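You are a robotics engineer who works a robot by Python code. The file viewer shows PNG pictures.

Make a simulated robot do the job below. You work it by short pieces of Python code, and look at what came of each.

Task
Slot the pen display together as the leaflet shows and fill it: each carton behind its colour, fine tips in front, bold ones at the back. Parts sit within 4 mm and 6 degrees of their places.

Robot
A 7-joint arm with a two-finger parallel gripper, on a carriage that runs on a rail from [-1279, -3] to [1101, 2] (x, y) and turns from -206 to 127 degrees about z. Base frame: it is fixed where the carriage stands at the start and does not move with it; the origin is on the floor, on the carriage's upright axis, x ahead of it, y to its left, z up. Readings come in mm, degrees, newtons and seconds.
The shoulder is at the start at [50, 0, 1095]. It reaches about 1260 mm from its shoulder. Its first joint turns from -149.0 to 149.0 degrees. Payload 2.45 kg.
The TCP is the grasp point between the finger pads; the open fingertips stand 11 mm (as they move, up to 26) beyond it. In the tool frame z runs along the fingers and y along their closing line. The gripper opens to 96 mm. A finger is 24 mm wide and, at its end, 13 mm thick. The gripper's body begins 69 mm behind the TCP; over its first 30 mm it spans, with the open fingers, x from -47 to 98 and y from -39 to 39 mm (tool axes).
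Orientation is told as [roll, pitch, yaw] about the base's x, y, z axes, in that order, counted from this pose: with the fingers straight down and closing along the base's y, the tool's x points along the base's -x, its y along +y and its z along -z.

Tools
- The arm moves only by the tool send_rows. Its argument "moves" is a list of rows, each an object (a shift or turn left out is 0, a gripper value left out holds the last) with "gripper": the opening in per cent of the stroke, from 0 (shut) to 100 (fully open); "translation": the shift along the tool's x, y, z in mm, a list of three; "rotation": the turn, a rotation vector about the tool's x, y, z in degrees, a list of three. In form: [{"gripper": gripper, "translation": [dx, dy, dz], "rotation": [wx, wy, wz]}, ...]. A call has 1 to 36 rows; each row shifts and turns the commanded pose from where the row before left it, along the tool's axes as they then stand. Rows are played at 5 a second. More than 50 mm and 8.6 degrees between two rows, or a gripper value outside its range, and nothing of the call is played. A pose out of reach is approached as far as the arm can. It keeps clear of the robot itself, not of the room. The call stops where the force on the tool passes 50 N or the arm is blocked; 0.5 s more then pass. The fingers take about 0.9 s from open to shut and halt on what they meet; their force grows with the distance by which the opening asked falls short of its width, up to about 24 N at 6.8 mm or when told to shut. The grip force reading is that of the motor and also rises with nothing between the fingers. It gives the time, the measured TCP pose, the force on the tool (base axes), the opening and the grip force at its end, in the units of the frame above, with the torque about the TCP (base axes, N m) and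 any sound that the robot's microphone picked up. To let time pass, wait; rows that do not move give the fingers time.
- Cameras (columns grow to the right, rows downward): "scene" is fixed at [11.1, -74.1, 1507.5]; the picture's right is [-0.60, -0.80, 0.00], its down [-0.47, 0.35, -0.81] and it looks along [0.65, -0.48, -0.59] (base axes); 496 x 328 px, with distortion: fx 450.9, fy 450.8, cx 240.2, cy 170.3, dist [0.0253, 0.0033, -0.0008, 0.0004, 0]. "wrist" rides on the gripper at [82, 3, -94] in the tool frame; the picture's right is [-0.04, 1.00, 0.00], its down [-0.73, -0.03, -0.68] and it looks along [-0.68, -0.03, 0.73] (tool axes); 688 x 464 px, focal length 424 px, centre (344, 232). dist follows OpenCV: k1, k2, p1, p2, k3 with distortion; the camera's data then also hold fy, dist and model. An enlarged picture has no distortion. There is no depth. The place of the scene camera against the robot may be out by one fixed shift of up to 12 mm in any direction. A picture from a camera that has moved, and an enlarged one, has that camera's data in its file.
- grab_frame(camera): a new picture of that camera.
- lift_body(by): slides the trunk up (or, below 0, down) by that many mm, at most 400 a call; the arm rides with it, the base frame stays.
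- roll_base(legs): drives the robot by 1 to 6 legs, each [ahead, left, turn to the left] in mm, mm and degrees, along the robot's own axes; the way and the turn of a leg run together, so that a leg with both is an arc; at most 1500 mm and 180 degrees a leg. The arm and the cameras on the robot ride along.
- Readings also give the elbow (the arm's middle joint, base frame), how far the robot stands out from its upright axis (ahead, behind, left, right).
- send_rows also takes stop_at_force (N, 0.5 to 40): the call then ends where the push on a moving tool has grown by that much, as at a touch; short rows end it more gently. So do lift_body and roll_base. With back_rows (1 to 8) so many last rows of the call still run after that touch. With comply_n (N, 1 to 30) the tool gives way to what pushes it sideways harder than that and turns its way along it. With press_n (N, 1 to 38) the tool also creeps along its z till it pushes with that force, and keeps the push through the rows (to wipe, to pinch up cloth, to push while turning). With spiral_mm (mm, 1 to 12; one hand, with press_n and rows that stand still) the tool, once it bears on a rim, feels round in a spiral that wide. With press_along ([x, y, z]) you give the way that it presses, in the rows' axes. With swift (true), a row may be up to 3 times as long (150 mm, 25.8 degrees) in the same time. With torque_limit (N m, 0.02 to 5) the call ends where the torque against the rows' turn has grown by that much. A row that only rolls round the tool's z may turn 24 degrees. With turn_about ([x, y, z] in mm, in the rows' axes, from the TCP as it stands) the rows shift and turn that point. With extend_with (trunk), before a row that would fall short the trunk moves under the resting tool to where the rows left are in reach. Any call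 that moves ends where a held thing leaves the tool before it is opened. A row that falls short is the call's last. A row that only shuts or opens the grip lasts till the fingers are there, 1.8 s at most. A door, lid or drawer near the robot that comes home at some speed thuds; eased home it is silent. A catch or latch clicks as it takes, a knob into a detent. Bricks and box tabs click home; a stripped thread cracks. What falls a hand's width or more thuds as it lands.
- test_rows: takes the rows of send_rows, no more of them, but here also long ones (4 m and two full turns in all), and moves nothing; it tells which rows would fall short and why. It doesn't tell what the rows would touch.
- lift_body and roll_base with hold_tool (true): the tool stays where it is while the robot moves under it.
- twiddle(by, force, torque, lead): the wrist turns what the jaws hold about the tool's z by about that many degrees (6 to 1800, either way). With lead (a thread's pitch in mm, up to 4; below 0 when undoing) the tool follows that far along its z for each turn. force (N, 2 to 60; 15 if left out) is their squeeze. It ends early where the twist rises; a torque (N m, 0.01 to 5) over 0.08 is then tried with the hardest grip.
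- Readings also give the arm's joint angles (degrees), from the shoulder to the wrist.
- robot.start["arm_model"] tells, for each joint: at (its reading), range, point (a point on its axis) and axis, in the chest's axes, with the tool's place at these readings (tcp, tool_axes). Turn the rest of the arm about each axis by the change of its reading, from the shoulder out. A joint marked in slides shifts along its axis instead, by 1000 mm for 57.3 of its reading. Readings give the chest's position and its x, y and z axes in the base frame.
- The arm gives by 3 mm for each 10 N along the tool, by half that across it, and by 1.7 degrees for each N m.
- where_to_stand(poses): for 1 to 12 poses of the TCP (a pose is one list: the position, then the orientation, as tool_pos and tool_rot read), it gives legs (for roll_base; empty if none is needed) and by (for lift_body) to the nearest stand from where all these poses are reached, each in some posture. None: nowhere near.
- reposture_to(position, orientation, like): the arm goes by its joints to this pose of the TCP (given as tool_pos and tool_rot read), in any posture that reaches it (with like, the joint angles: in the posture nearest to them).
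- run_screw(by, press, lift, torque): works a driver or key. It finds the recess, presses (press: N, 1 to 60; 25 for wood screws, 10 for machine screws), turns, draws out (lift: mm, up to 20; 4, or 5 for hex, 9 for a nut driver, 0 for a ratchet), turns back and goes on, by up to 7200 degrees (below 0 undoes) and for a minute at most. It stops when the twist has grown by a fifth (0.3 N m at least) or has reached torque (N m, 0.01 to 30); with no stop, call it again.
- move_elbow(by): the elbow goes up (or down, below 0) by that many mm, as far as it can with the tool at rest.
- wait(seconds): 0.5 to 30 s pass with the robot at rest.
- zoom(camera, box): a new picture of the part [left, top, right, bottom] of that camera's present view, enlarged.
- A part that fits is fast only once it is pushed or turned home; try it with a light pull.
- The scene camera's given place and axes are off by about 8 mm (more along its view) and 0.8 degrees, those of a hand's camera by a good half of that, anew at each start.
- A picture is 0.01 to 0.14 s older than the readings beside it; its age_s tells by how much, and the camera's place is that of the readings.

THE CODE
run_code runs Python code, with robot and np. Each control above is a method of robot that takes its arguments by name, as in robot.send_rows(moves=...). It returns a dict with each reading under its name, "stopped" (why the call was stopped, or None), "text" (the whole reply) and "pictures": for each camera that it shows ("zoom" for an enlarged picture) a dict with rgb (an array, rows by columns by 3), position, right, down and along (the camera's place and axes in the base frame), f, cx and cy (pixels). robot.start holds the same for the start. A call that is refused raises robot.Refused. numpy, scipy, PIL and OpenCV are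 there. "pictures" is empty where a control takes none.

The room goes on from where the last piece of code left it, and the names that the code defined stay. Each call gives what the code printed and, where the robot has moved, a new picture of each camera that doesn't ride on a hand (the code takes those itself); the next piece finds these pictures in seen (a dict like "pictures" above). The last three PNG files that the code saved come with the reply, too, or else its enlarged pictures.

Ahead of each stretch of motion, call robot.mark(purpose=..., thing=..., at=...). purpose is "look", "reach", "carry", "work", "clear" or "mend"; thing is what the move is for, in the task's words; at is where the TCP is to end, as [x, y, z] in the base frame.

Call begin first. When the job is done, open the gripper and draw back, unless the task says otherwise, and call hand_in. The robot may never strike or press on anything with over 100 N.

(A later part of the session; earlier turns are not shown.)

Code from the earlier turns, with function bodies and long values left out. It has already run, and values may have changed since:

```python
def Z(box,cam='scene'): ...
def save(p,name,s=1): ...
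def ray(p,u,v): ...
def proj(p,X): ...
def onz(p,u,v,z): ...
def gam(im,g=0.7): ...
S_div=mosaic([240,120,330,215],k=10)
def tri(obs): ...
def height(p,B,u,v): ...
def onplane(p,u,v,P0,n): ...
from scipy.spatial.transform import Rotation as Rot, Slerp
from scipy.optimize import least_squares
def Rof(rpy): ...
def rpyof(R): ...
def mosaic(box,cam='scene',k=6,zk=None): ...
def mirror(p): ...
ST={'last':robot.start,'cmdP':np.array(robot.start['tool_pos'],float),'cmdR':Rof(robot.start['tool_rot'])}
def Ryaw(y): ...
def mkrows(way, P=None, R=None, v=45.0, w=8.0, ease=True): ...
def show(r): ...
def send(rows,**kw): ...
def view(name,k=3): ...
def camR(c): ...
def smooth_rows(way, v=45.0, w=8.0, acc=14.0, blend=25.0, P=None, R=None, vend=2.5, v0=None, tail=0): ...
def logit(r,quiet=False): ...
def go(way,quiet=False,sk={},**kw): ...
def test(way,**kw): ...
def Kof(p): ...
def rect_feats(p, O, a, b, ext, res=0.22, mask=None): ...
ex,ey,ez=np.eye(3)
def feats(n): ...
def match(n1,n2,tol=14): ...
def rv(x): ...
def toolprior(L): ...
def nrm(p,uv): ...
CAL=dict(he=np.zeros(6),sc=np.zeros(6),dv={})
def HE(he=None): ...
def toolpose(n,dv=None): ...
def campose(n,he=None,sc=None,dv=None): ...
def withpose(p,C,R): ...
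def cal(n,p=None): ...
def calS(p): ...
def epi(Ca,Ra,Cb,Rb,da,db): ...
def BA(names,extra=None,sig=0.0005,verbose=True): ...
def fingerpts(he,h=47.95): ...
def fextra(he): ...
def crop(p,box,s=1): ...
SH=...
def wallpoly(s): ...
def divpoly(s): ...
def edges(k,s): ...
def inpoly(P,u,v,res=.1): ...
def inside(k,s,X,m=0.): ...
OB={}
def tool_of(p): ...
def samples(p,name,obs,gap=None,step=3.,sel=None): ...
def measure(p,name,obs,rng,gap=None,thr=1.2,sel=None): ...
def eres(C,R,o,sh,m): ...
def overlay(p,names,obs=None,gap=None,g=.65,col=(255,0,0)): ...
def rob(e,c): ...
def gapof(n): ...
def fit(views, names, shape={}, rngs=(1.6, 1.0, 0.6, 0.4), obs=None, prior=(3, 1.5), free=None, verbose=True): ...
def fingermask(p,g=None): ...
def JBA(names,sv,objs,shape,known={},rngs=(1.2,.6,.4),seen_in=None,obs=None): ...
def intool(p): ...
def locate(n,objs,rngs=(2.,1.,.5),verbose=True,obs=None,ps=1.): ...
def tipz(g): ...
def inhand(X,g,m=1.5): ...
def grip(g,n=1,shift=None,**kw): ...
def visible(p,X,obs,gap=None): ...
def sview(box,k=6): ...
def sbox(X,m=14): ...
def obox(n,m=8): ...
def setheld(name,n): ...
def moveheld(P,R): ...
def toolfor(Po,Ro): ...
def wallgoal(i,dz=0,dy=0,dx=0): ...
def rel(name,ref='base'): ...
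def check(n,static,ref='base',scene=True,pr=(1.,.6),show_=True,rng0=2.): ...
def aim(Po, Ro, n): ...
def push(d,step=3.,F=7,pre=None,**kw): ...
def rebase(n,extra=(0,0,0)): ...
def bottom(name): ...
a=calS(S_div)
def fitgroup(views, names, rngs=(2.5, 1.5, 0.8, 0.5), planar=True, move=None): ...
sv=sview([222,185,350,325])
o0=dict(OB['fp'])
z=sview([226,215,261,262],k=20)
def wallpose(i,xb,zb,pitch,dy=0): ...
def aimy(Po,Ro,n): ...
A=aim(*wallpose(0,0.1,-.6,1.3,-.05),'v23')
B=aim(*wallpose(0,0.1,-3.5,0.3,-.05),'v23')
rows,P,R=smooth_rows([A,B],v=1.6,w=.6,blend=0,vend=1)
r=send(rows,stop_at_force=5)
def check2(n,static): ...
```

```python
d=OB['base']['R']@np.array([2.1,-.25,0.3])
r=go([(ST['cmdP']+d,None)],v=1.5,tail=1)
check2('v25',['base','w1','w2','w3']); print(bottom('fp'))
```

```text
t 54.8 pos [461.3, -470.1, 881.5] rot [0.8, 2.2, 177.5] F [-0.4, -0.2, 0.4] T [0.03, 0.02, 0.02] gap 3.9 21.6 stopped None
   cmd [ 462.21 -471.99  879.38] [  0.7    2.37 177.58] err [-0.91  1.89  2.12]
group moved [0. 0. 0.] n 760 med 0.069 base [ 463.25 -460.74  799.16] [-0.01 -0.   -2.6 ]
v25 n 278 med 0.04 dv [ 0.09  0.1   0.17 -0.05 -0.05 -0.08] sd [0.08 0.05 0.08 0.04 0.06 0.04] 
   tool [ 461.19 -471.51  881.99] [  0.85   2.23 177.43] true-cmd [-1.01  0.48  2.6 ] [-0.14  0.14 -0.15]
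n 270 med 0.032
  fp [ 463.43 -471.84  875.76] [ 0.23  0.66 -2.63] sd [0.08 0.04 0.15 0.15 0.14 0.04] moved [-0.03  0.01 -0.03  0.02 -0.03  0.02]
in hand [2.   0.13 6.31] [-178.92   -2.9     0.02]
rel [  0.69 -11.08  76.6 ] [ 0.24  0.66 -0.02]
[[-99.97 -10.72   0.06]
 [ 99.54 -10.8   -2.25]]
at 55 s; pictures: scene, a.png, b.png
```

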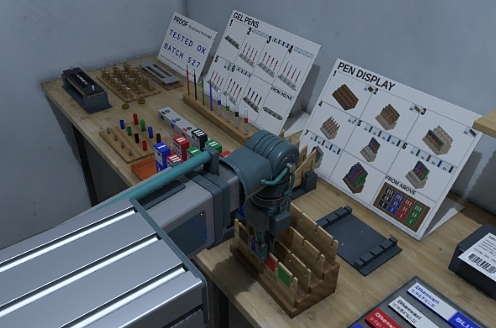

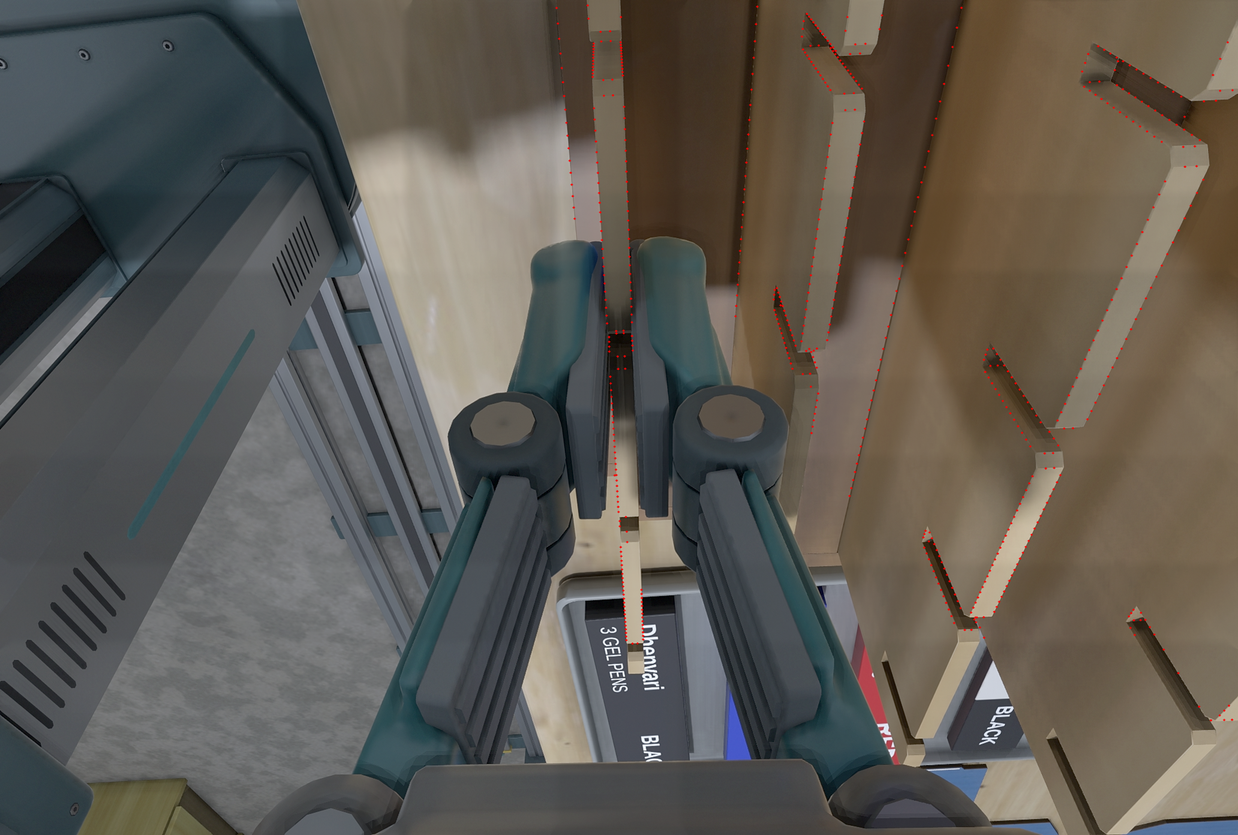

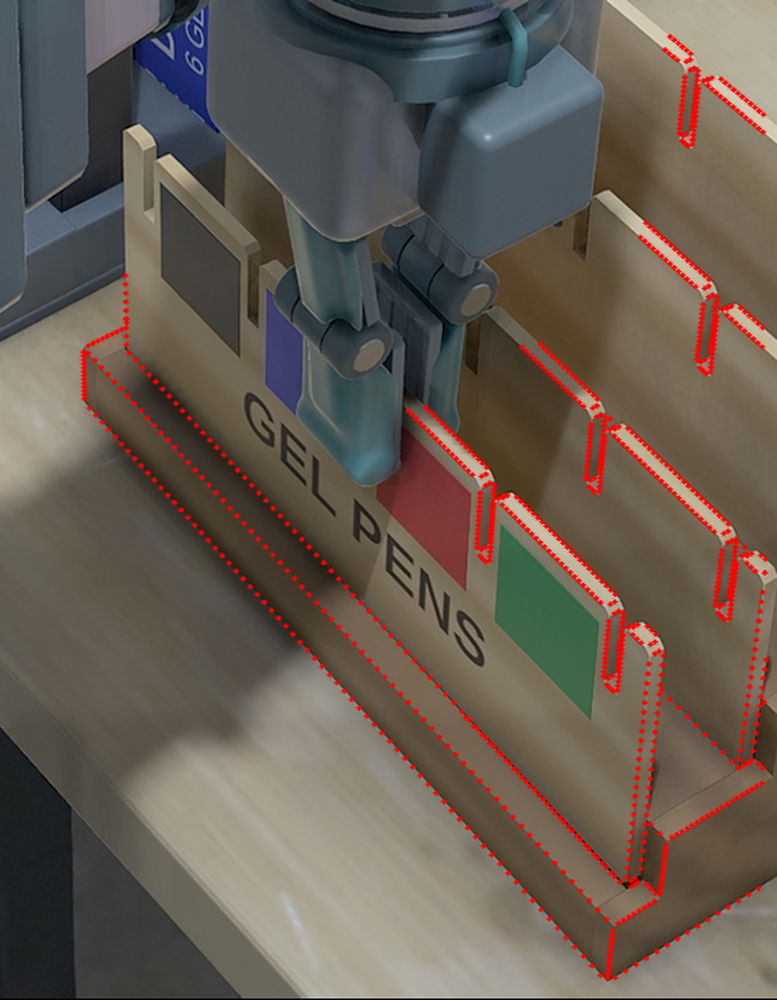

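```python
robot.mark(purpose='carry',thing='front panel with the colour patches',at=[461,-471.5,867])
r=push([0,0,-19],F=6,step=2.5,pre=np.array([.15,-.15,0]))
check2('v26',['base','w1','w2','w3']); print(bottom('fp'))
```

```text
t 57.1 pos [460.5, -471.2, 866.7] rot [0.8, 2.3, 177.5] F [-2.3, 2.0, 0.5] T [0.09, -0.05, 0.0] gap 3.9 22.2 stopped stopped in row 8: the force on the tool changed by as much as was asked; the commanded pose now lies on the row's line, as far along as the tool got
   cmd [ 462.36 -472.14  866.99] [  0.7    2.37 177.58] err [-1.86  0.94 -0.29]
group moved [-0. -0. -0.] n 737 med 0.066 base [ 463.24 -460.75  799.16] [-0.01 -0.   -2.61]
v26 n 229 med 0.047 dv [ 1.06 -0.34  0.58 -0.01 -0.   -0.05] sd [0.09 0.05 0.09 0.05 0.07 0.04] 
   tool [ 461.08 -471.68  867.57] [  0.81   2.33 177.42] true-cmd [-1.28  0.46  0.58] [-0.11  0.04 -0.16]
n 241 med 0.031
  fp [ 463.24 -472.03  861.44] [ 0.18  0.14 -2.61] sd [0.1  0.04 0.2  0.31 0.17 0.05] moved [-0.08 -0.03  0.08 -0.11 -0.42  0.03]
in hand [1.92 0.16 6.22] [-179.01   -2.47   -0.01]
rel [  0.51 -11.28  62.28] [ 0.19  0.15 -0.01]
[[-99.45 -11.02 -15.17]
 [100.08 -11.04 -15.68]]
at 57 s; pictures: scene, a.png, b.png
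```

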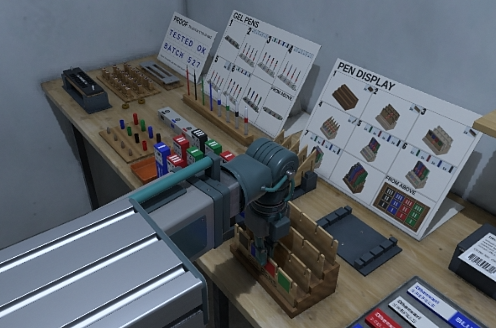

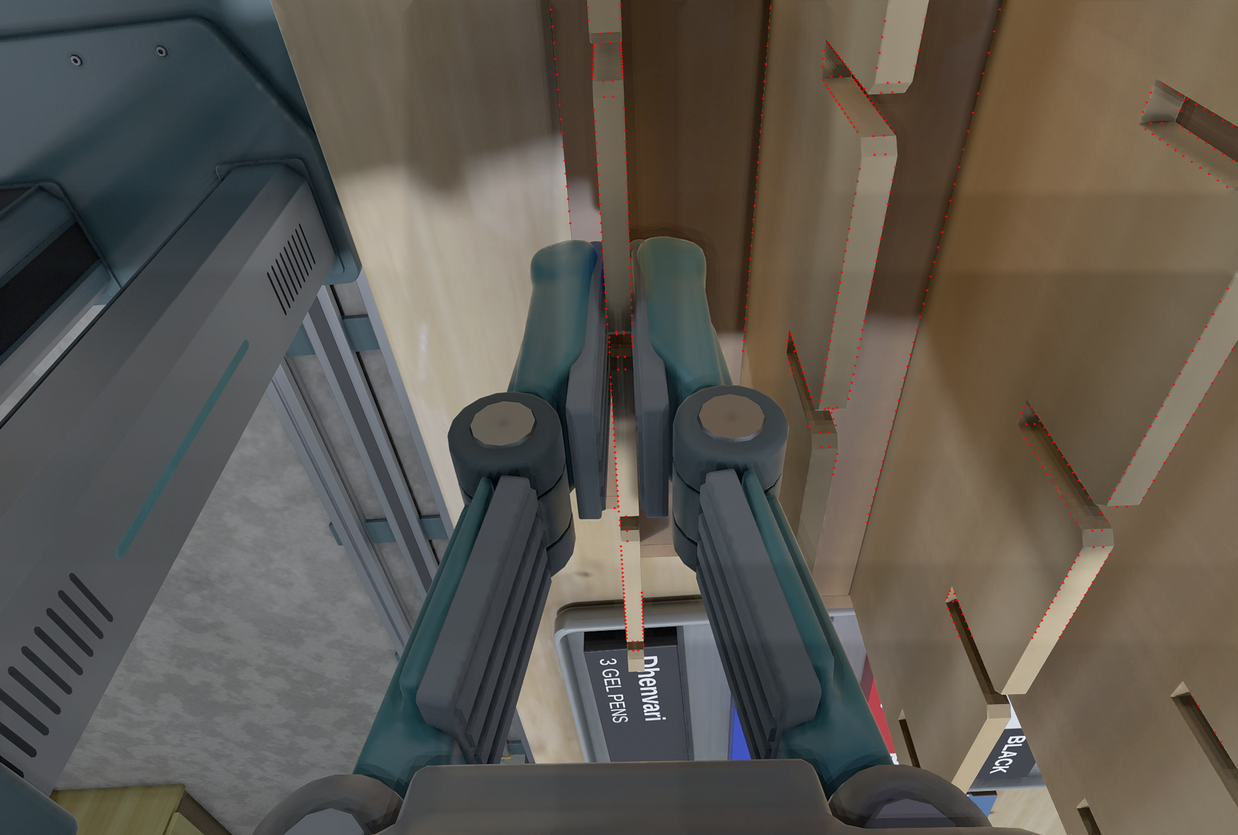

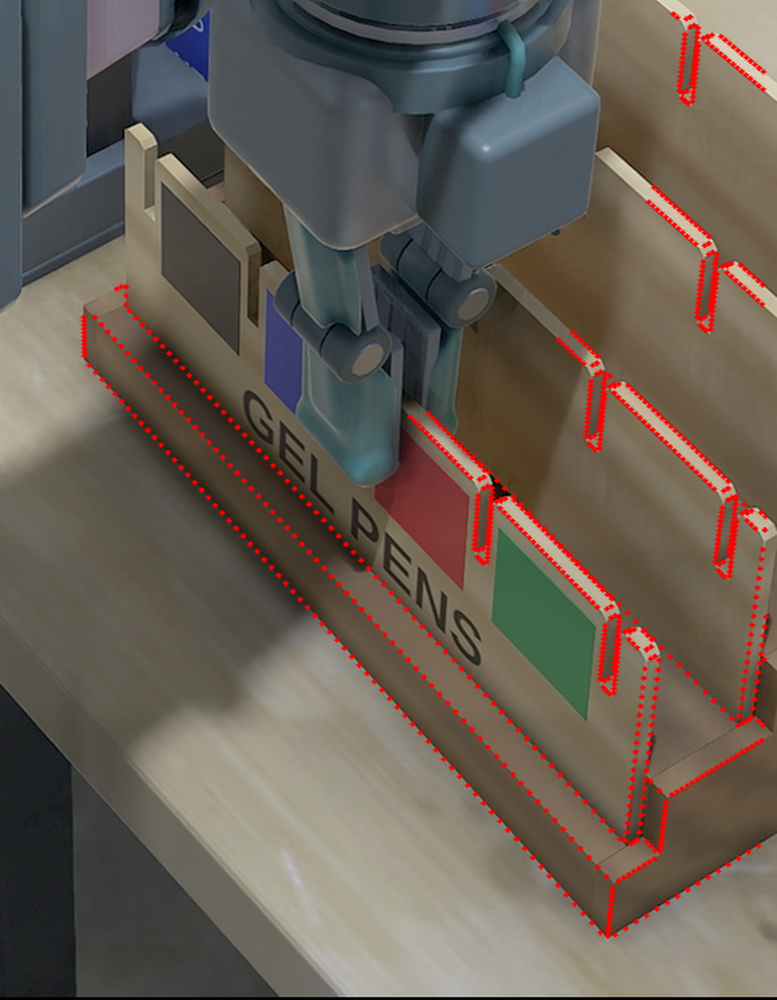

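```python
sv=sview([222,185,350,325])
fitgroup([(sv,None)],['base'],rngs=(.8,.5),move=['w1','w2','w3'])
fit([(sv,None),(cal('v26'),gapof('v26'))],['w1','w2','w3'],prior=(.5,.3),rngs=(.8,.5))
for n in('fp','w1','w2','w3'): print(n,*rel(n))
fit([(sv,None)],['w1','w2','w3','fp'],prior=(.5,.5,.02,.5,.02,.1),rngs=(.8,.5),obs={k:dict(v) for k,v in OB.items()},verbose=True)
save(overlay(sv,['base','fp','w1','w2','w3']),'a.png',1.2)
```

```text
group moved [-0.05  0.01  0.01] n 291 med 0.068 base [ 463.18 -460.73  799.16] [-0.01 -0.   -2.59]
n 618 med 0.028
  w1 [ 460.78 -501.84  881.22] [ 0.15 -0.04 -2.63] sd [0.09 0.06 0.15 0.2  0.19 0.11] moved [ 0.    0.06  0.17 -0.05  0.01 -0.05]
  w2 [ 459.42 -532.39  901.29] [-0.08 -0.17 -2.59] sd [0.09 0.11 0.13 0.21 0.16 0.13] moved [ 0.11 -0.1  -0.11  0.04  0.   -0.05]
  w3 [ 457.99 -562.82  921.16] [-0.14 -0.04 -2.52] sd [0.19 0.23 0.28 0.25 0.17 0.14] moved [ 0.01 -0.05  0.08 -0.03  0.01 -0.09]
fp [  0.58 -11.29  62.28] [ 0.19  0.15 -0.02]
w1 [ -0.53 -41.18  82.06] [ 0.15 -0.04 -0.04]
w2 [ -0.5  -71.76 102.12] [-0.07 -0.16  0.  ]
w3 [  -0.56 -102.23  121.99] [-0.13 -0.03  0.07]
n 607 med 0.029
  w1 [ 460.78 -501.84  881.22] [ 0.18 -0.04 -2.64] sd [0.13 0.14 0.02 0.3  0.02 0.09] moved [ 0.   -0.01 -0.    0.03 -0.   -0.  ]
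  w2 [ 459.39 -532.4   901.29] [ 0.05 -0.16 -2.59] sd [0.13 0.14 0.02 0.31 0.02 0.09] moved [-0.03 -0.02 -0.    0.13 -0.   -0.01]
  w3 [ 457.99 -562.83  921.16] [-0.21 -0.04 -2.53] sd [0.11 0.11 0.02 0.32 0.02 0.08] moved [ 0.01 -0.01 -0.   -0.07 -0.   -0.01]
  fp [ 463.18 -471.98  861.44] [ 0.2   0.14 -2.61] sd [0.13 0.12 0.02 0.25 0.02 0.07] moved [-0.06  0.05 -0.    0.02  0.    0.  ]
at 57 s; pictures: a.png
```

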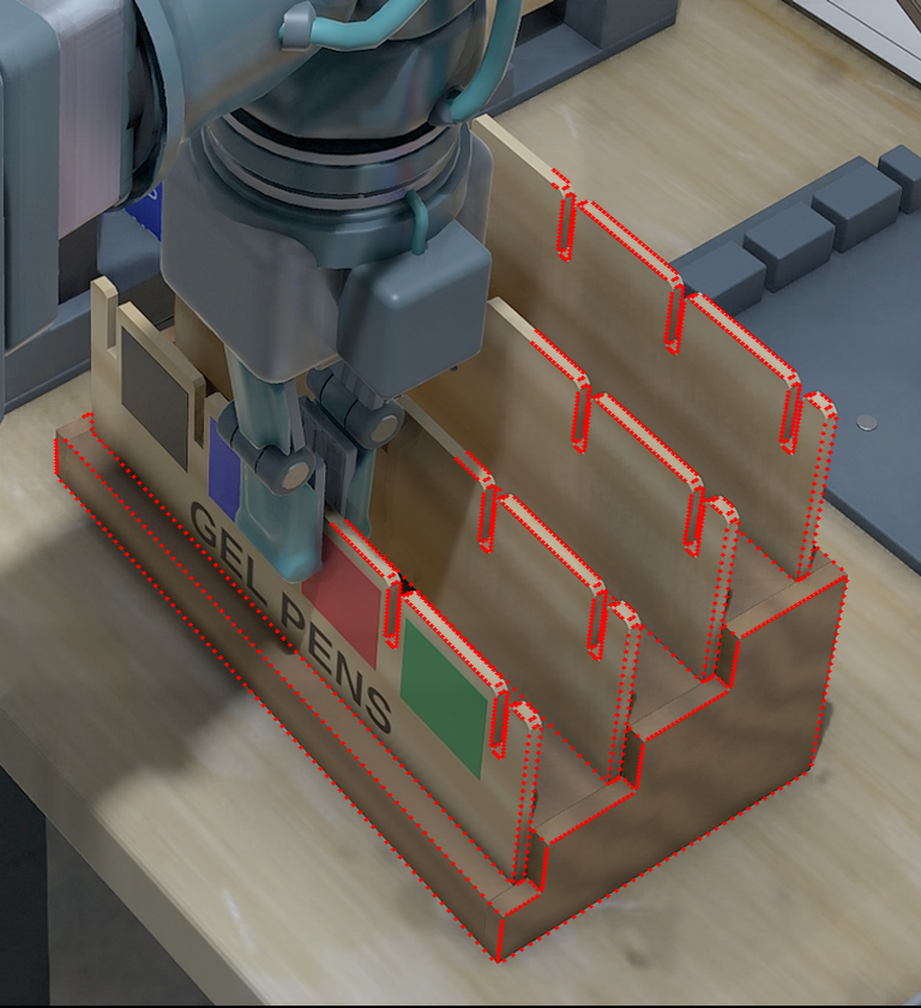

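```python
robot.mark(purpose='work',thing='front panel, lined up with the walls',at=[460,-471.3,867])
d=OB['base']['R']@np.array([-1.9,.5,0])
r=go([(ST['cmdP']+d,None)],v=1.5,tail=1)
check2('v27',['base','w1','w2','w3']); print(bottom('fp'))
```

```text
t 57.7 pos [460.4, -471.2, 866.5] rot [0.7, 2.4, 177.7] F [0.1, 2.4, 3.2] T [0.1, -0.05, -0.01] gap 3.9 22.1 stopped None
   cmd [ 460.48 -471.55  866.99] [  0.7    2.37 177.58] err [-0.08  0.35 -0.49]
group moved [ 0.01 -0.   -0.  ] n 747 med 0.061 base [ 463.19 -460.74  799.16] [-0.01 -0.   -2.6 ]
v27 n 230 med 0.036 dv [ 1.   -0.37  0.63 -0.02 -0.02 -0.09] sd [0.08 0.05 0.09 0.05 0.07 0.04] 
   tool [ 460.86 -471.71  867.39] [  0.76   2.45 177.47] true-cmd [ 0.38 -0.16  0.4 ] [-0.06 -0.08 -0.1 ]
n 239 med 0.035
  fp [ 463.08 -472.05  861.3 ] [ 0.22 -0.05 -2.58] sd [0.1  0.04 0.2  0.31 0.17 0.05] moved [ 0.04  0.    0.03 -0.02 -0.06 -0.02]
in hand [1.96 0.16 6.19] [-179.02   -2.4     0.02]
rel [  0.41 -11.31  62.14] [ 0.23 -0.04  0.02]
[[-99.3  -11.04 -15.64]
 [100.23 -10.97 -15.49]]
at 58 s; pictures: scene, a.png, b.png
```

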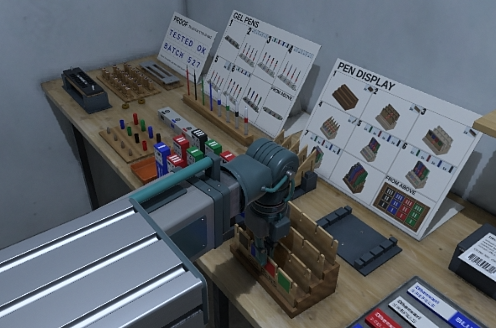

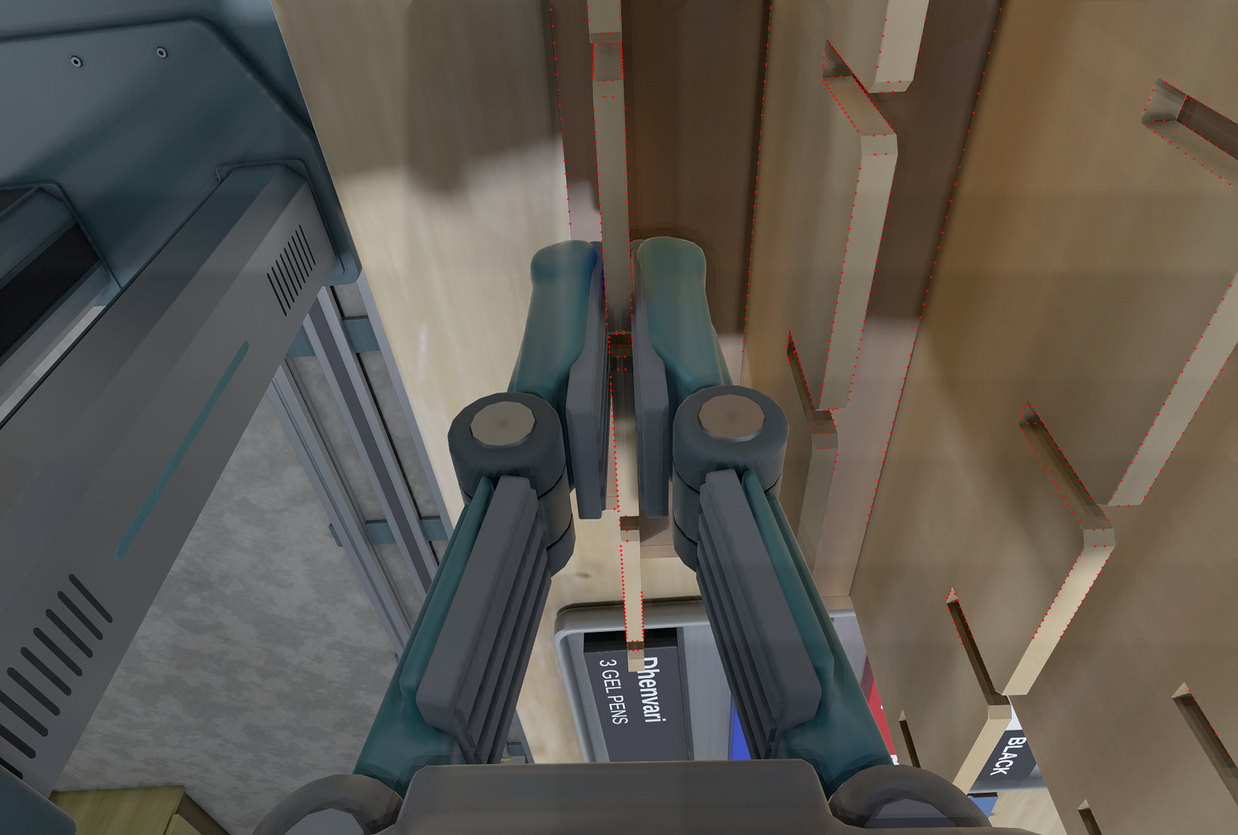

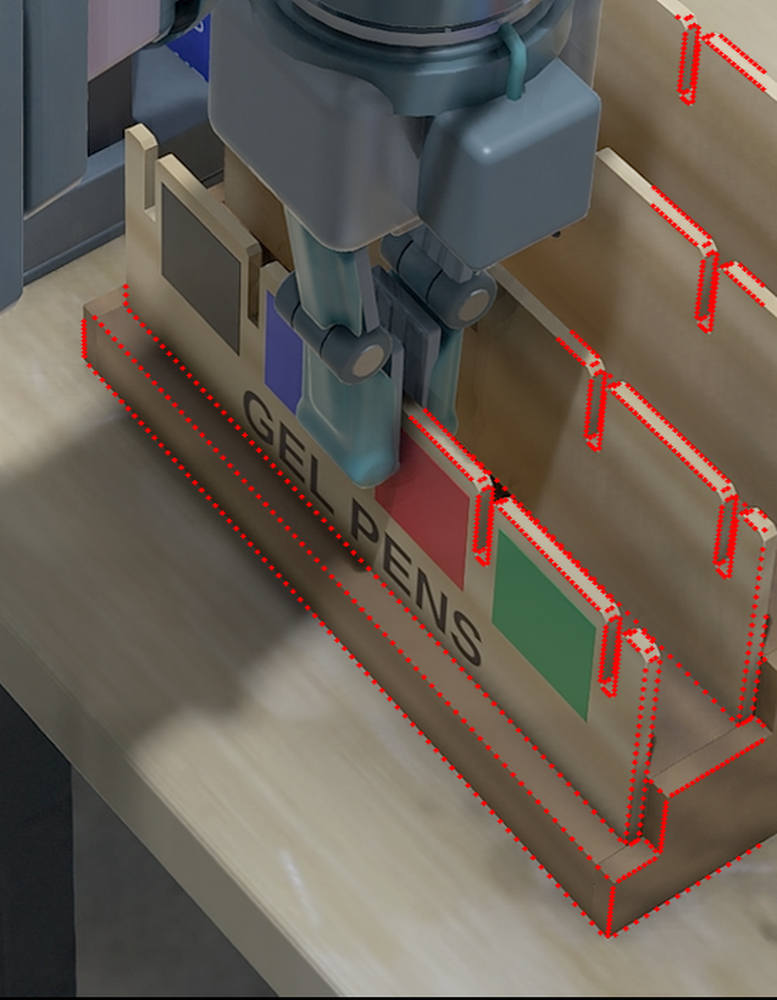

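```python
d=OB['base']['R']@np.array([-.9,.8,.9])
r=go([(ST['cmdP']+d,None)],v=1.5,tail=1)
check2('v28',['base','w1','w2','w3']); print(bottom('fp'))
```

```text
t 58.4 pos [458.9, -470.5, 866.8] rot [0.8, 2.7, 177.7] F [1.9, 0.4, -1.9] T [-0.02, -0.19, -0.01] gap 3.9 21.8 stopped None
   cmd [ 459.62 -470.71  867.89] [  0.7    2.37 177.58] err [-0.72  0.21 -1.09]
group moved [-0.03 -0.01  0.  ] n 742 med 0.062 base [ 463.15 -460.75  799.16] [-0.01 -0.   -2.59]
v28 n 224 med 0.038 dv [ 0.35 -0.05  0.82 -0.06 -0.01 -0.09] sd [0.08 0.05 0.09 0.05 0.07 0.04] 
   tool [ 459.49 -471.57  867.85] [  0.82   2.73 177.51] true-cmd [-0.12 -0.86 -0.05] [-0.13 -0.36 -0.07]
n 238 med 0.034
  fp [ 461.79 -471.91  861.86] [ 0.06 -0.37 -2.56] sd [0.1  0.04 0.2  0.32 0.17 0.05] moved [ 0.05  0.01  0.1  -0.1  -0.03 -0.02]
in hand [2.02 0.15 6.09] [-179.13   -2.37    0.03]
rel [ -0.85 -11.22  62.7 ] [ 0.07 -0.36  0.03]
[[-100.12  -11.18  -15.64]
 [  99.4   -11.07  -14.37]]
at 58 s; pictures: scene, a.png, b.png
```

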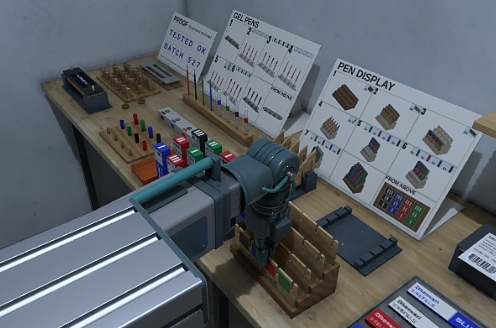

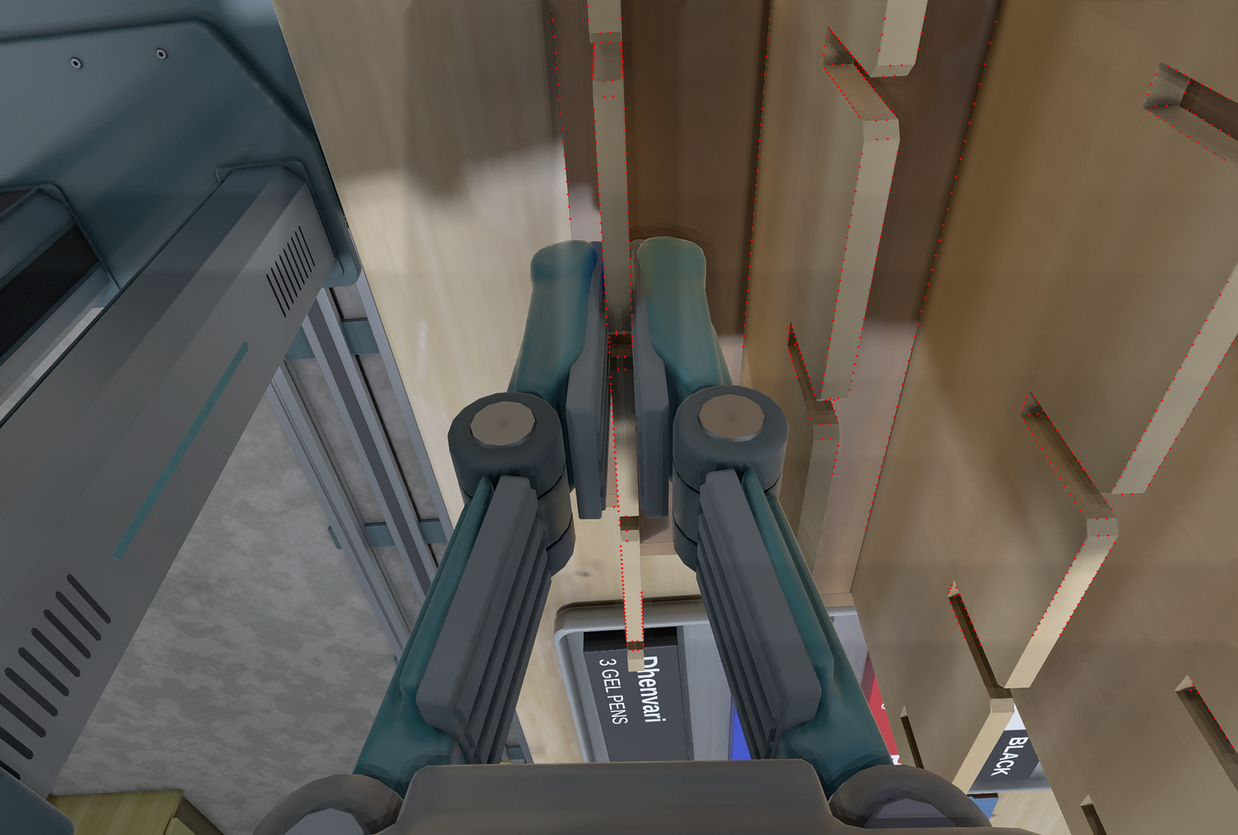

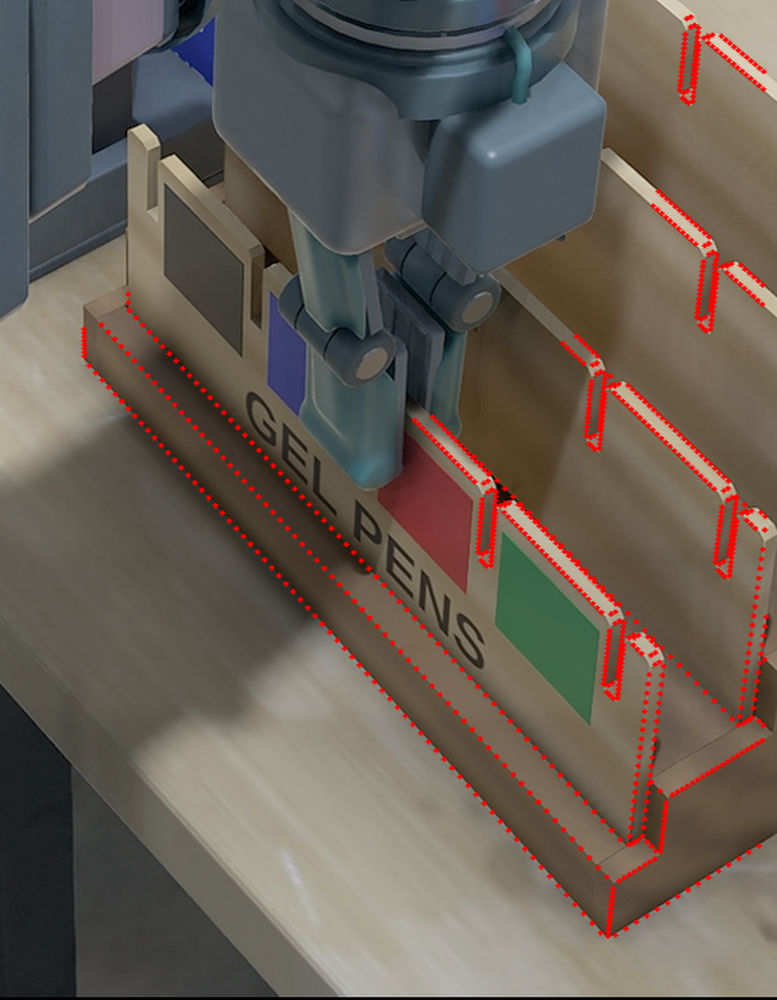

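```python
def divpoly(s):
    p,h,w,sd,c=s['p'],s['h'],s['sw']/2,s['sd'],s['c']; yb=-3*p-s['yb']; top=lambda y:s['top0']-s['sl']*y
    b=[-sd,-sd,-sd+h,-sd+2*h,s['b3']]
    P=[(s['yf'],top(s['yf'])),(s['yf'],b[0])]
    for i in range(4): P+=[(-i*p+w+c,b[i]),(-i*p+w,b[i]+c),(-i*p+w,i*h),(-i*p-w,i*h),(-i*p-w,b[i+1]+c),(-i*p-w-c,b[i+1])]
    return np.array(P+[(yb,b[4]),(yb,top(yb))])
SH['div'].update(t=3.98,p=30.42,sw=4.65,sd=19.7,h=19.97,yf=11.,yb=11.,top0=21.2,sl=.657,c=1.,b3=20.)
a=calS(S_div)
for i,q in enumerate([(398,803),(320,742),(244,684),(170,628),None]):
    P=onz(a,*q,785.2) if q else P+[30.7,0,0]
    OB['d%d'%i]=dict(k='div',P=np.array([P[0]+2,-674.2,804.9]),R=np.eye(3)); print(P)
DN=['d%d'%i for i in range(5)]
Sd=sview([240,120,330,215],k=10)
fit([(a,None)],DN,{'div':['p','sw','h','yf','yb','top0','sl','sd']},prior=(1,.5,.2,.1,.1,.1),rngs=(1.5,1,.6))
save(overlay(a,DN,obs={n:OB[n] for n in DN}),'a.png',1.2)
c=crop(cal('v1'),(650,650,1200,1150),2); save(overlay(c,DN,obs={n:OB[n] for n in DN}),'b.png')
z=sview([268,182,300,208],k=30); save(gam(z,.55),'c.png')
```

```text
[ 630.05 -664.1   785.2 ]
[ 660.29 -664.05  785.2 ]
[ 690.33 -663.63  785.2 ]
[ 720.39 -663.08  785.2 ]
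[ 751.09 -663.08  785.2 ]
n 904 med 0.027
  d0 [ 632.23 -673.96  804.88] [ 0.01  0.   -0.02] sd [0.25 0.26 0.19 0.09 0.09 0.08] moved [ 0.19  0.24 -0.02  0.01  0.   -0.02]
  d1 [ 662.3  -674.09  804.89] [ 0.01 -0.01 -0.01] sd [0.26 0.26 0.19 0.09 0.09 0.08] moved [ 0.01  0.11 -0.01  0.01 -0.01 -0.01]
  d2 [ 692.29 -674.09  804.88] [ 0.01 -0.01 -0.  ] sd [0.26 0.24 0.19 0.09 0.09 0.08] moved [-0.03  0.11 -0.02  0.01 -0.01 -0.  ]
  d3 [ 722.28 -674.09  804.88] [ 0. -0. -0.] sd [0.27 0.24 0.18 0.09 0.09 0.09] moved [-0.11  0.11 -0.02  0.   -0.   -0.  ]
  d4 [ 752.28 -674.08  804.84] [ 0.   -0.01  0.01] sd [0.29 0.26 0.18 0.09 0.09 0.09] moved [-0.8   0.12 -0.06  0.   -0.01  0.01]
  div {'t': 3.98, 'p': np.float64(30.582), 'sw': np.float64(4.627), 'sd': np.float64(20.192), 'h': np.float64(19.89), 'yf': np.float64(10.914), 'yb': np.float64(10.763), 'top0': np.float64(21.219), 'sl': np.float64(0.654), 'c': 1.0, 'b3': 20.0}
at 58 s; pictures: a.png, b.png, c.png
```

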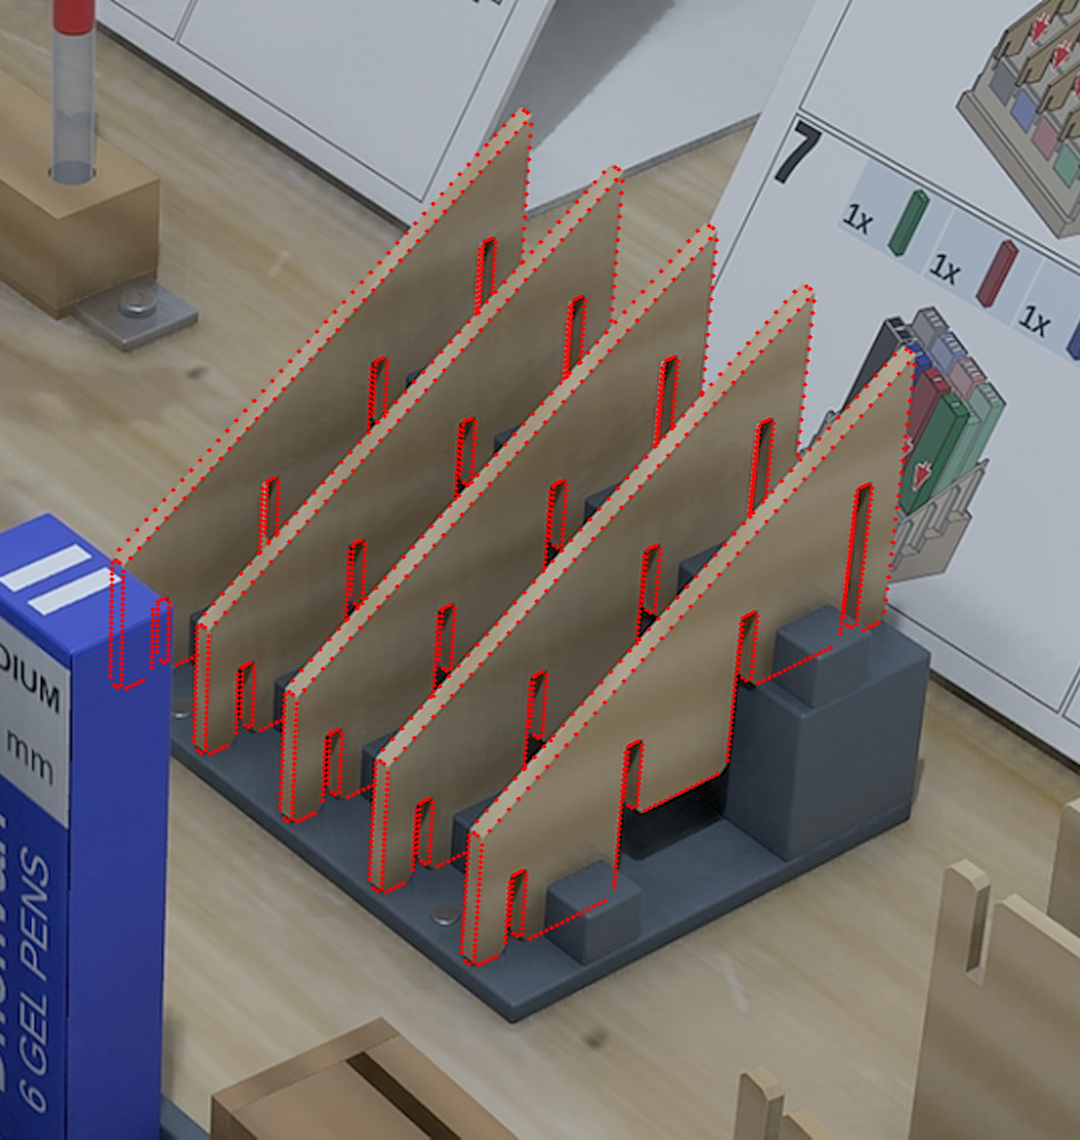

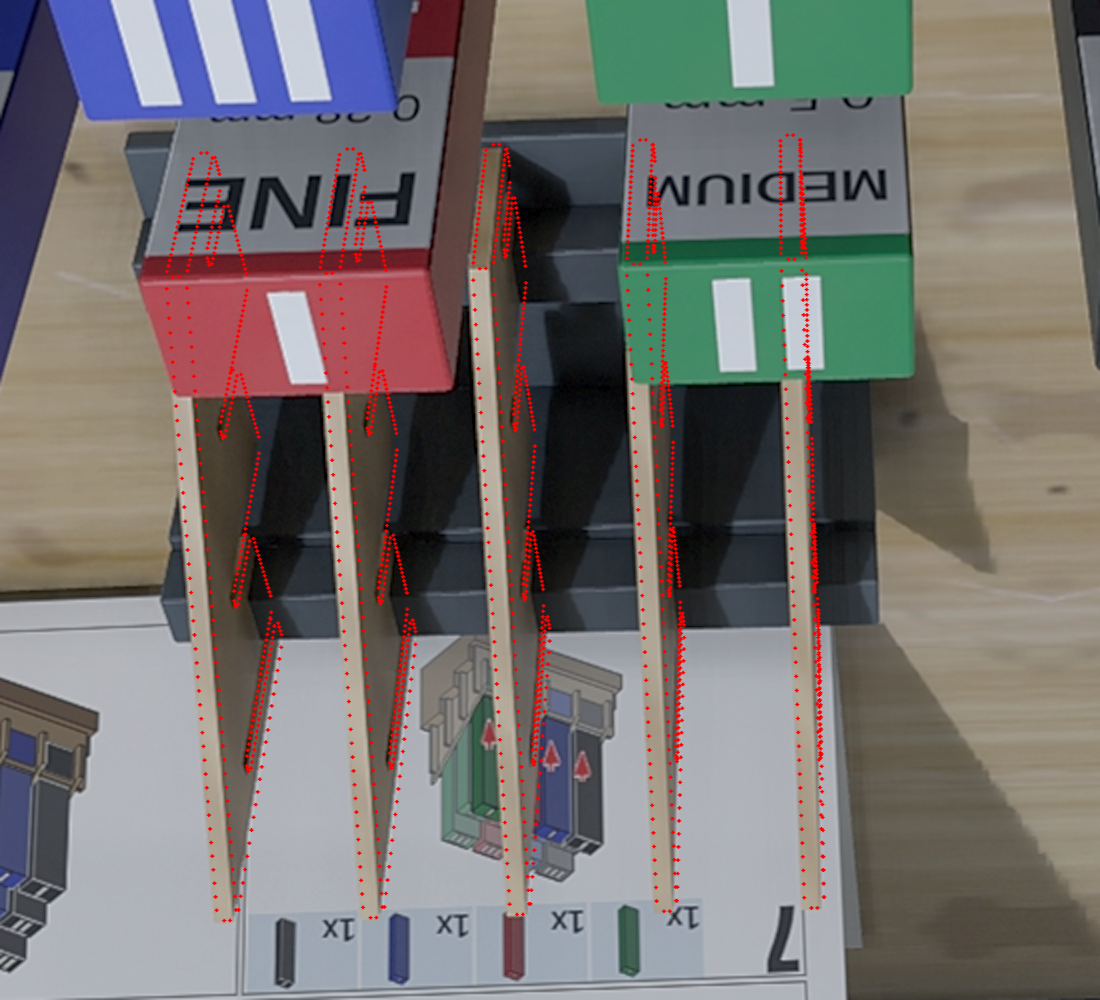

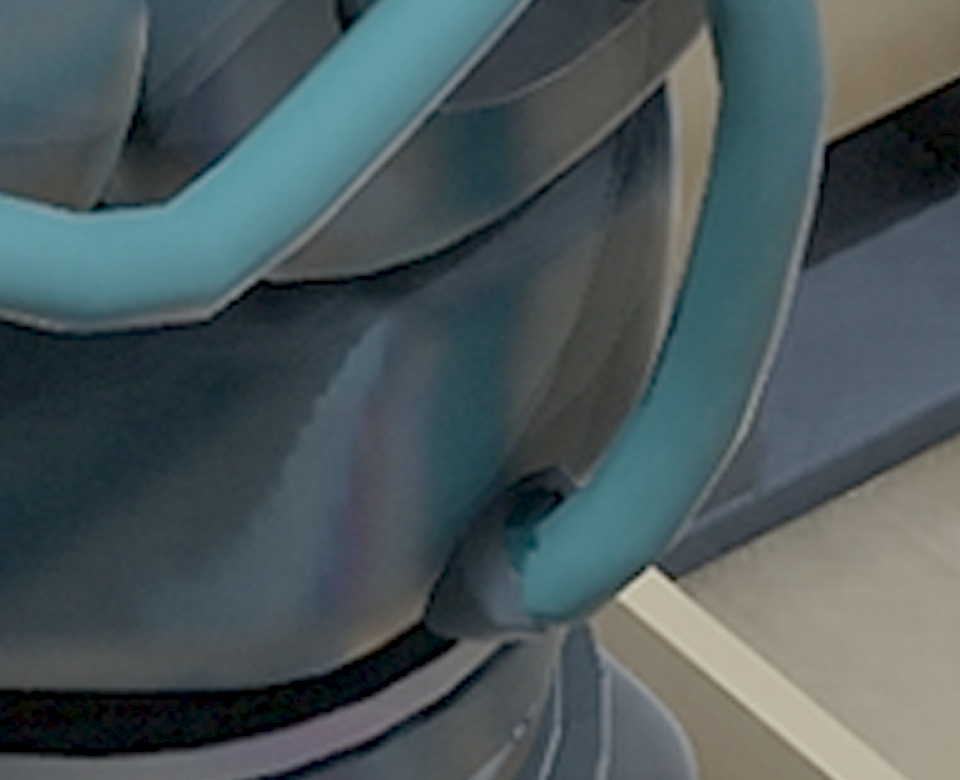

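```python
robot.mark(purpose='clear',thing='front panel with the colour patches',at=[460,-469,940])
r=grip(14)
DG=np.array([0,-44.8,41+25.8])
G=OB['d0']['P']+DG
robot.mark(purpose='reach',thing='first divider',at=[float(x) for x in G])
P0=ST['cmdP']; Rk=ST['cmdR']
way=[([P0[0],P0[1]+1,900],Rk,14,20),([P0[0],P0[1]+1,975],Ryaw(-178),17),([G[0],G[1],960],Ryaw(-90)),([G[0],G[1],905],None,None,30),(G,None,None,12)]
test(way,blend=22); r=go(way,blend=22,tail=1)
view('v29'); locate('v29',DN,rngs=(3,1.5,.6))
P,R=toolpose('v29'); print(R.T@(OB['d0']['P']-P))
save(overlay(cal('v29'),DN,gap=gapof('v29')),'a.png',0.6)
sv=sview([222,185,350,325]); save(overlay(sv,['base','fp','w1','w2','w3']),'b.png',1.2)
```

```text
t 59.2 pos [459.2, -470.4, 868.3] rot [0.6, 2.2, 177.4] F [-1.1, -0.2, 0.7] T [0.03, 0.02, 0.0] gap 12.8 0.0 stopped None
    mean force: [0.94, 0.15, -0.36]
   cmd [ 459.62 -470.71  867.89] [  0.7    2.37 177.58] err [-0.42  0.31  0.41]
21 every row is in reach
t 63.9 pos [631.5, -717.8, 871.1] rot [0.0, 0.0, -90.3] F [0.5, -0.1, -0.1] T [0.01, 0.01, -0.01] gap 16.0 0.0 stopped None
   cmd [ 632.23 -718.76  871.68] [  0.   0. -90.] err [-0.73  0.96 -0.58]
v29 n 605 med 0.033 dv [-0.3   0.14 -0.37  0.01 -0.01 -0.08] sd [0.03 0.08 0.08 0.06 0.04 0.03] 
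   tool [ 630.62 -717.53  871.17] [ -0.03   0.02 -90.42] true-cmd [-1.61  1.23 -0.52] [ 0.02  0.03 -0.42]
[43.55  1.33 66.3 ]
at 64 s; pictures: scene, a.png, b.png
```

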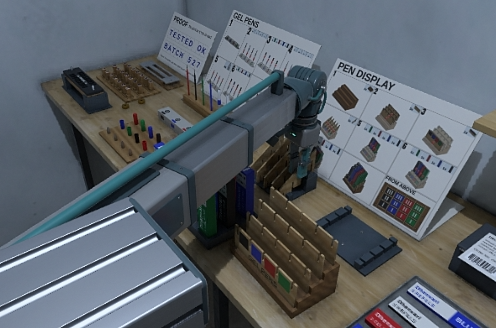

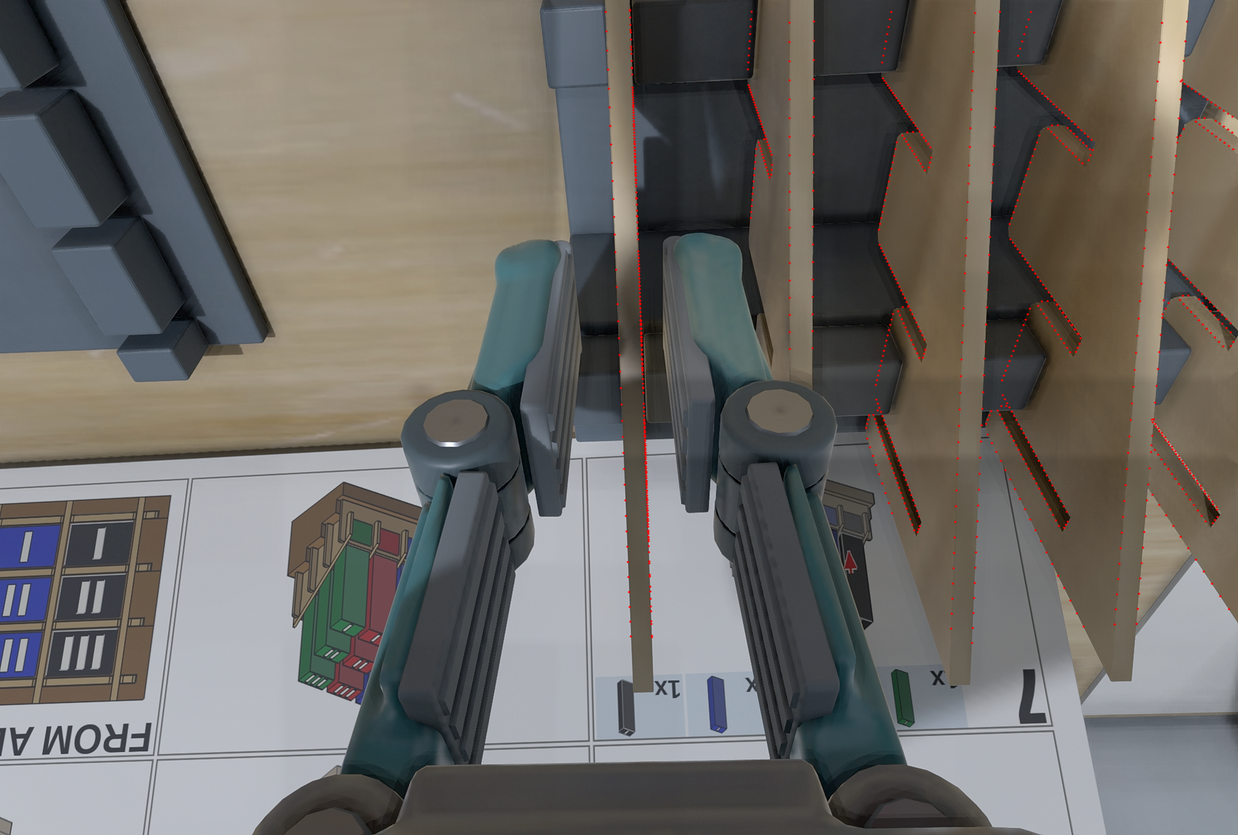

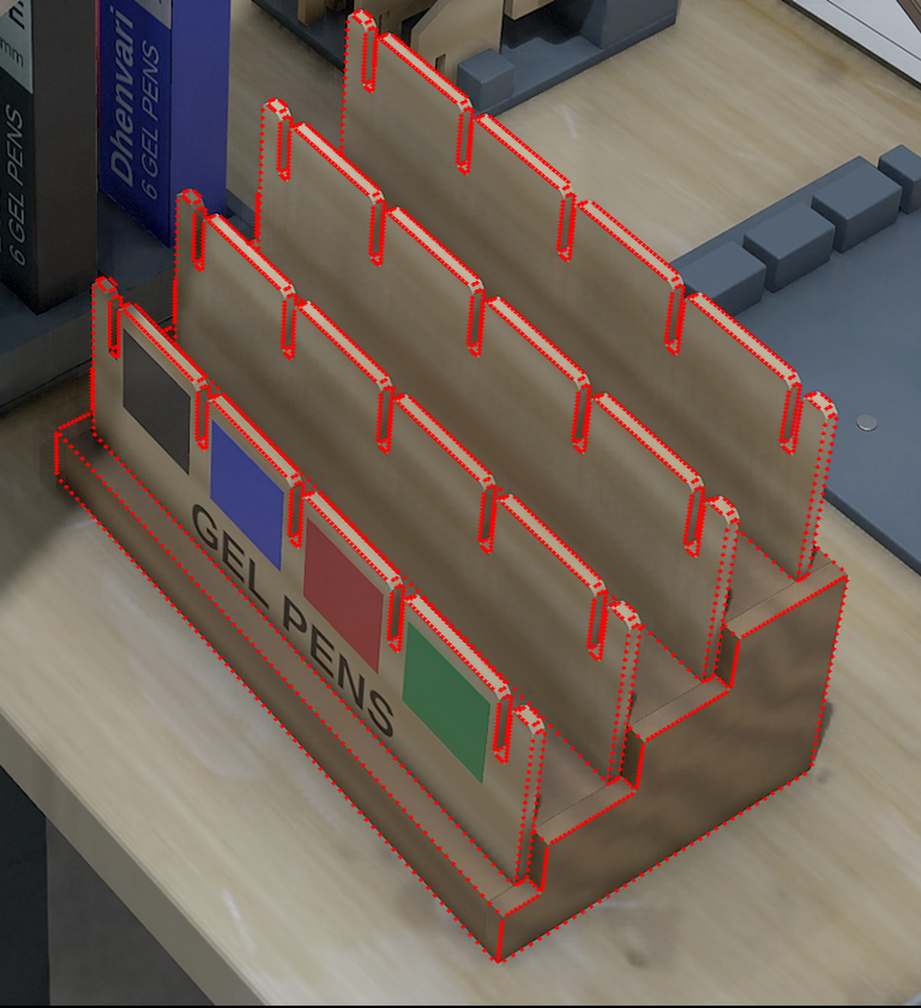

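```python
WN=['fp','w1','w2','w3']
fitgroup([(sv,None)],['base'],rngs=(.8,.5),move=WN)
OB['fp']['P'][2]=861.15; OB['fp']['R']=OB['base']['R'].copy()
fit([(sv,None)],WN,prior=(.5,.5,.1,.5,.05,.1),rngs=(1.,.5),verbose=False)
for n in WN: print(n,*rel(n))
obsd={n:OB[n] for n in DN}
for it in range(2):
    fit([(calS(S_div),None),(cal('v29'),gapof('v29'))],DN,{'div':['p','sw','h','yf','yb','top0','sl','sd','b3']},prior=(1,.5,.2,.1,.1,.1),rngs=(.7,.5),obs=obsd,verbose=it==1)
    locate('v29',DN)
z=cal('v29',mosaic([540,50,688,160],cam='wrist',k=8)); save(gam(z,.55),'a.png'); save(overlay(z,DN,g=.55),'b.png')
```

```text
group moved [-0.    0.01  0.  ] n 342 med 0.08 base [ 463.15 -460.74  799.16] [-0.01 -0.   -2.59]
fp [ -0.45 -11.15  62.01] [ 0.03 -0.01  0.07]
w1 [ -0.47 -41.13  82.06] [ 0.1  -0.05  0.  ]
w2 [ -0.6  -71.74 102.11] [ 0.04 -0.13  0.01]
w3 [  -0.58 -102.21  121.99] [-0.18 -0.03  0.08]
v29 n 609 med 0.027 dv [-0.31  0.13 -0.38  0.01 -0.01 -0.07] sd [0.03 0.08 0.08 0.06 0.04 0.03] 
   tool [ 630.62 -717.54  871.15] [ -0.03   0.03 -90.41] true-cmd [-1.62  1.22 -0.53] [ 0.03  0.03 -0.41]
n 1575 med 0.026
  d0 [ 632.24 -674.09  804.85] [ 0.03 -0.02 -0.  ] sd [0.06 0.12 0.14 0.08 0.06 0.05] moved [-0.   -0.02 -0.01  0.01 -0.01  0.01]
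  d1 [ 662.26 -674.17  804.84] [ 0.01  0.   -0.03] sd [0.08 0.13 0.14 0.09 0.08 0.08] moved [-0.   -0.01 -0.02 -0.    0.01 -0.01]
  d2 [ 692.22 -674.12  804.85] [0.03 0.01 0.  ] sd [0.11 0.13 0.15 0.08 0.07 0.06] moved [-0.02  0.01 -0.01  0.01  0.01  0.  ]
  d3 [ 722.18 -674.1   804.86] [0.01 0.02 0.01] sd [0.16 0.14 0.16 0.08 0.08 0.07] moved [-0.02  0.   -0.01  0.01  0.01  0.  ]
  d4 [ 752.15 -674.06  804.86] [-0.01 -0.03  0.01] sd [0.23 0.18 0.17 0.09 0.09 0.08] moved [-0.03  0.02  0.01 -0.   -0.01  0.  ]
  div {'t': 3.98, 'p': np.float64(30.514), 'sw': np.float64(4.736), 'sd': np.float64(20.207), 'h': np.float64(19.949), 'yf': np.float64(11.019), 'yb': np.float64(10.843), 'top0': np.float64(21.388), 'sl': np.float64(0.654), 'c': 1.0, 'b3': np.float64(19.538)}
v29 n 610 med 0.028 dv [-0.31  0.13 -0.4   0.01 -0.01 -0.07] sd [0.03 0.08 0.08 0.06 0.04 0.03] 
   tool [ 630.61 -717.54  871.14] [ -0.03   0.03 -90.4 ] true-cmd [-1.62  1.22 -0.55] [ 0.03  0.03 -0.4 ]
at 64 s; pictures: a.png, b.png
```

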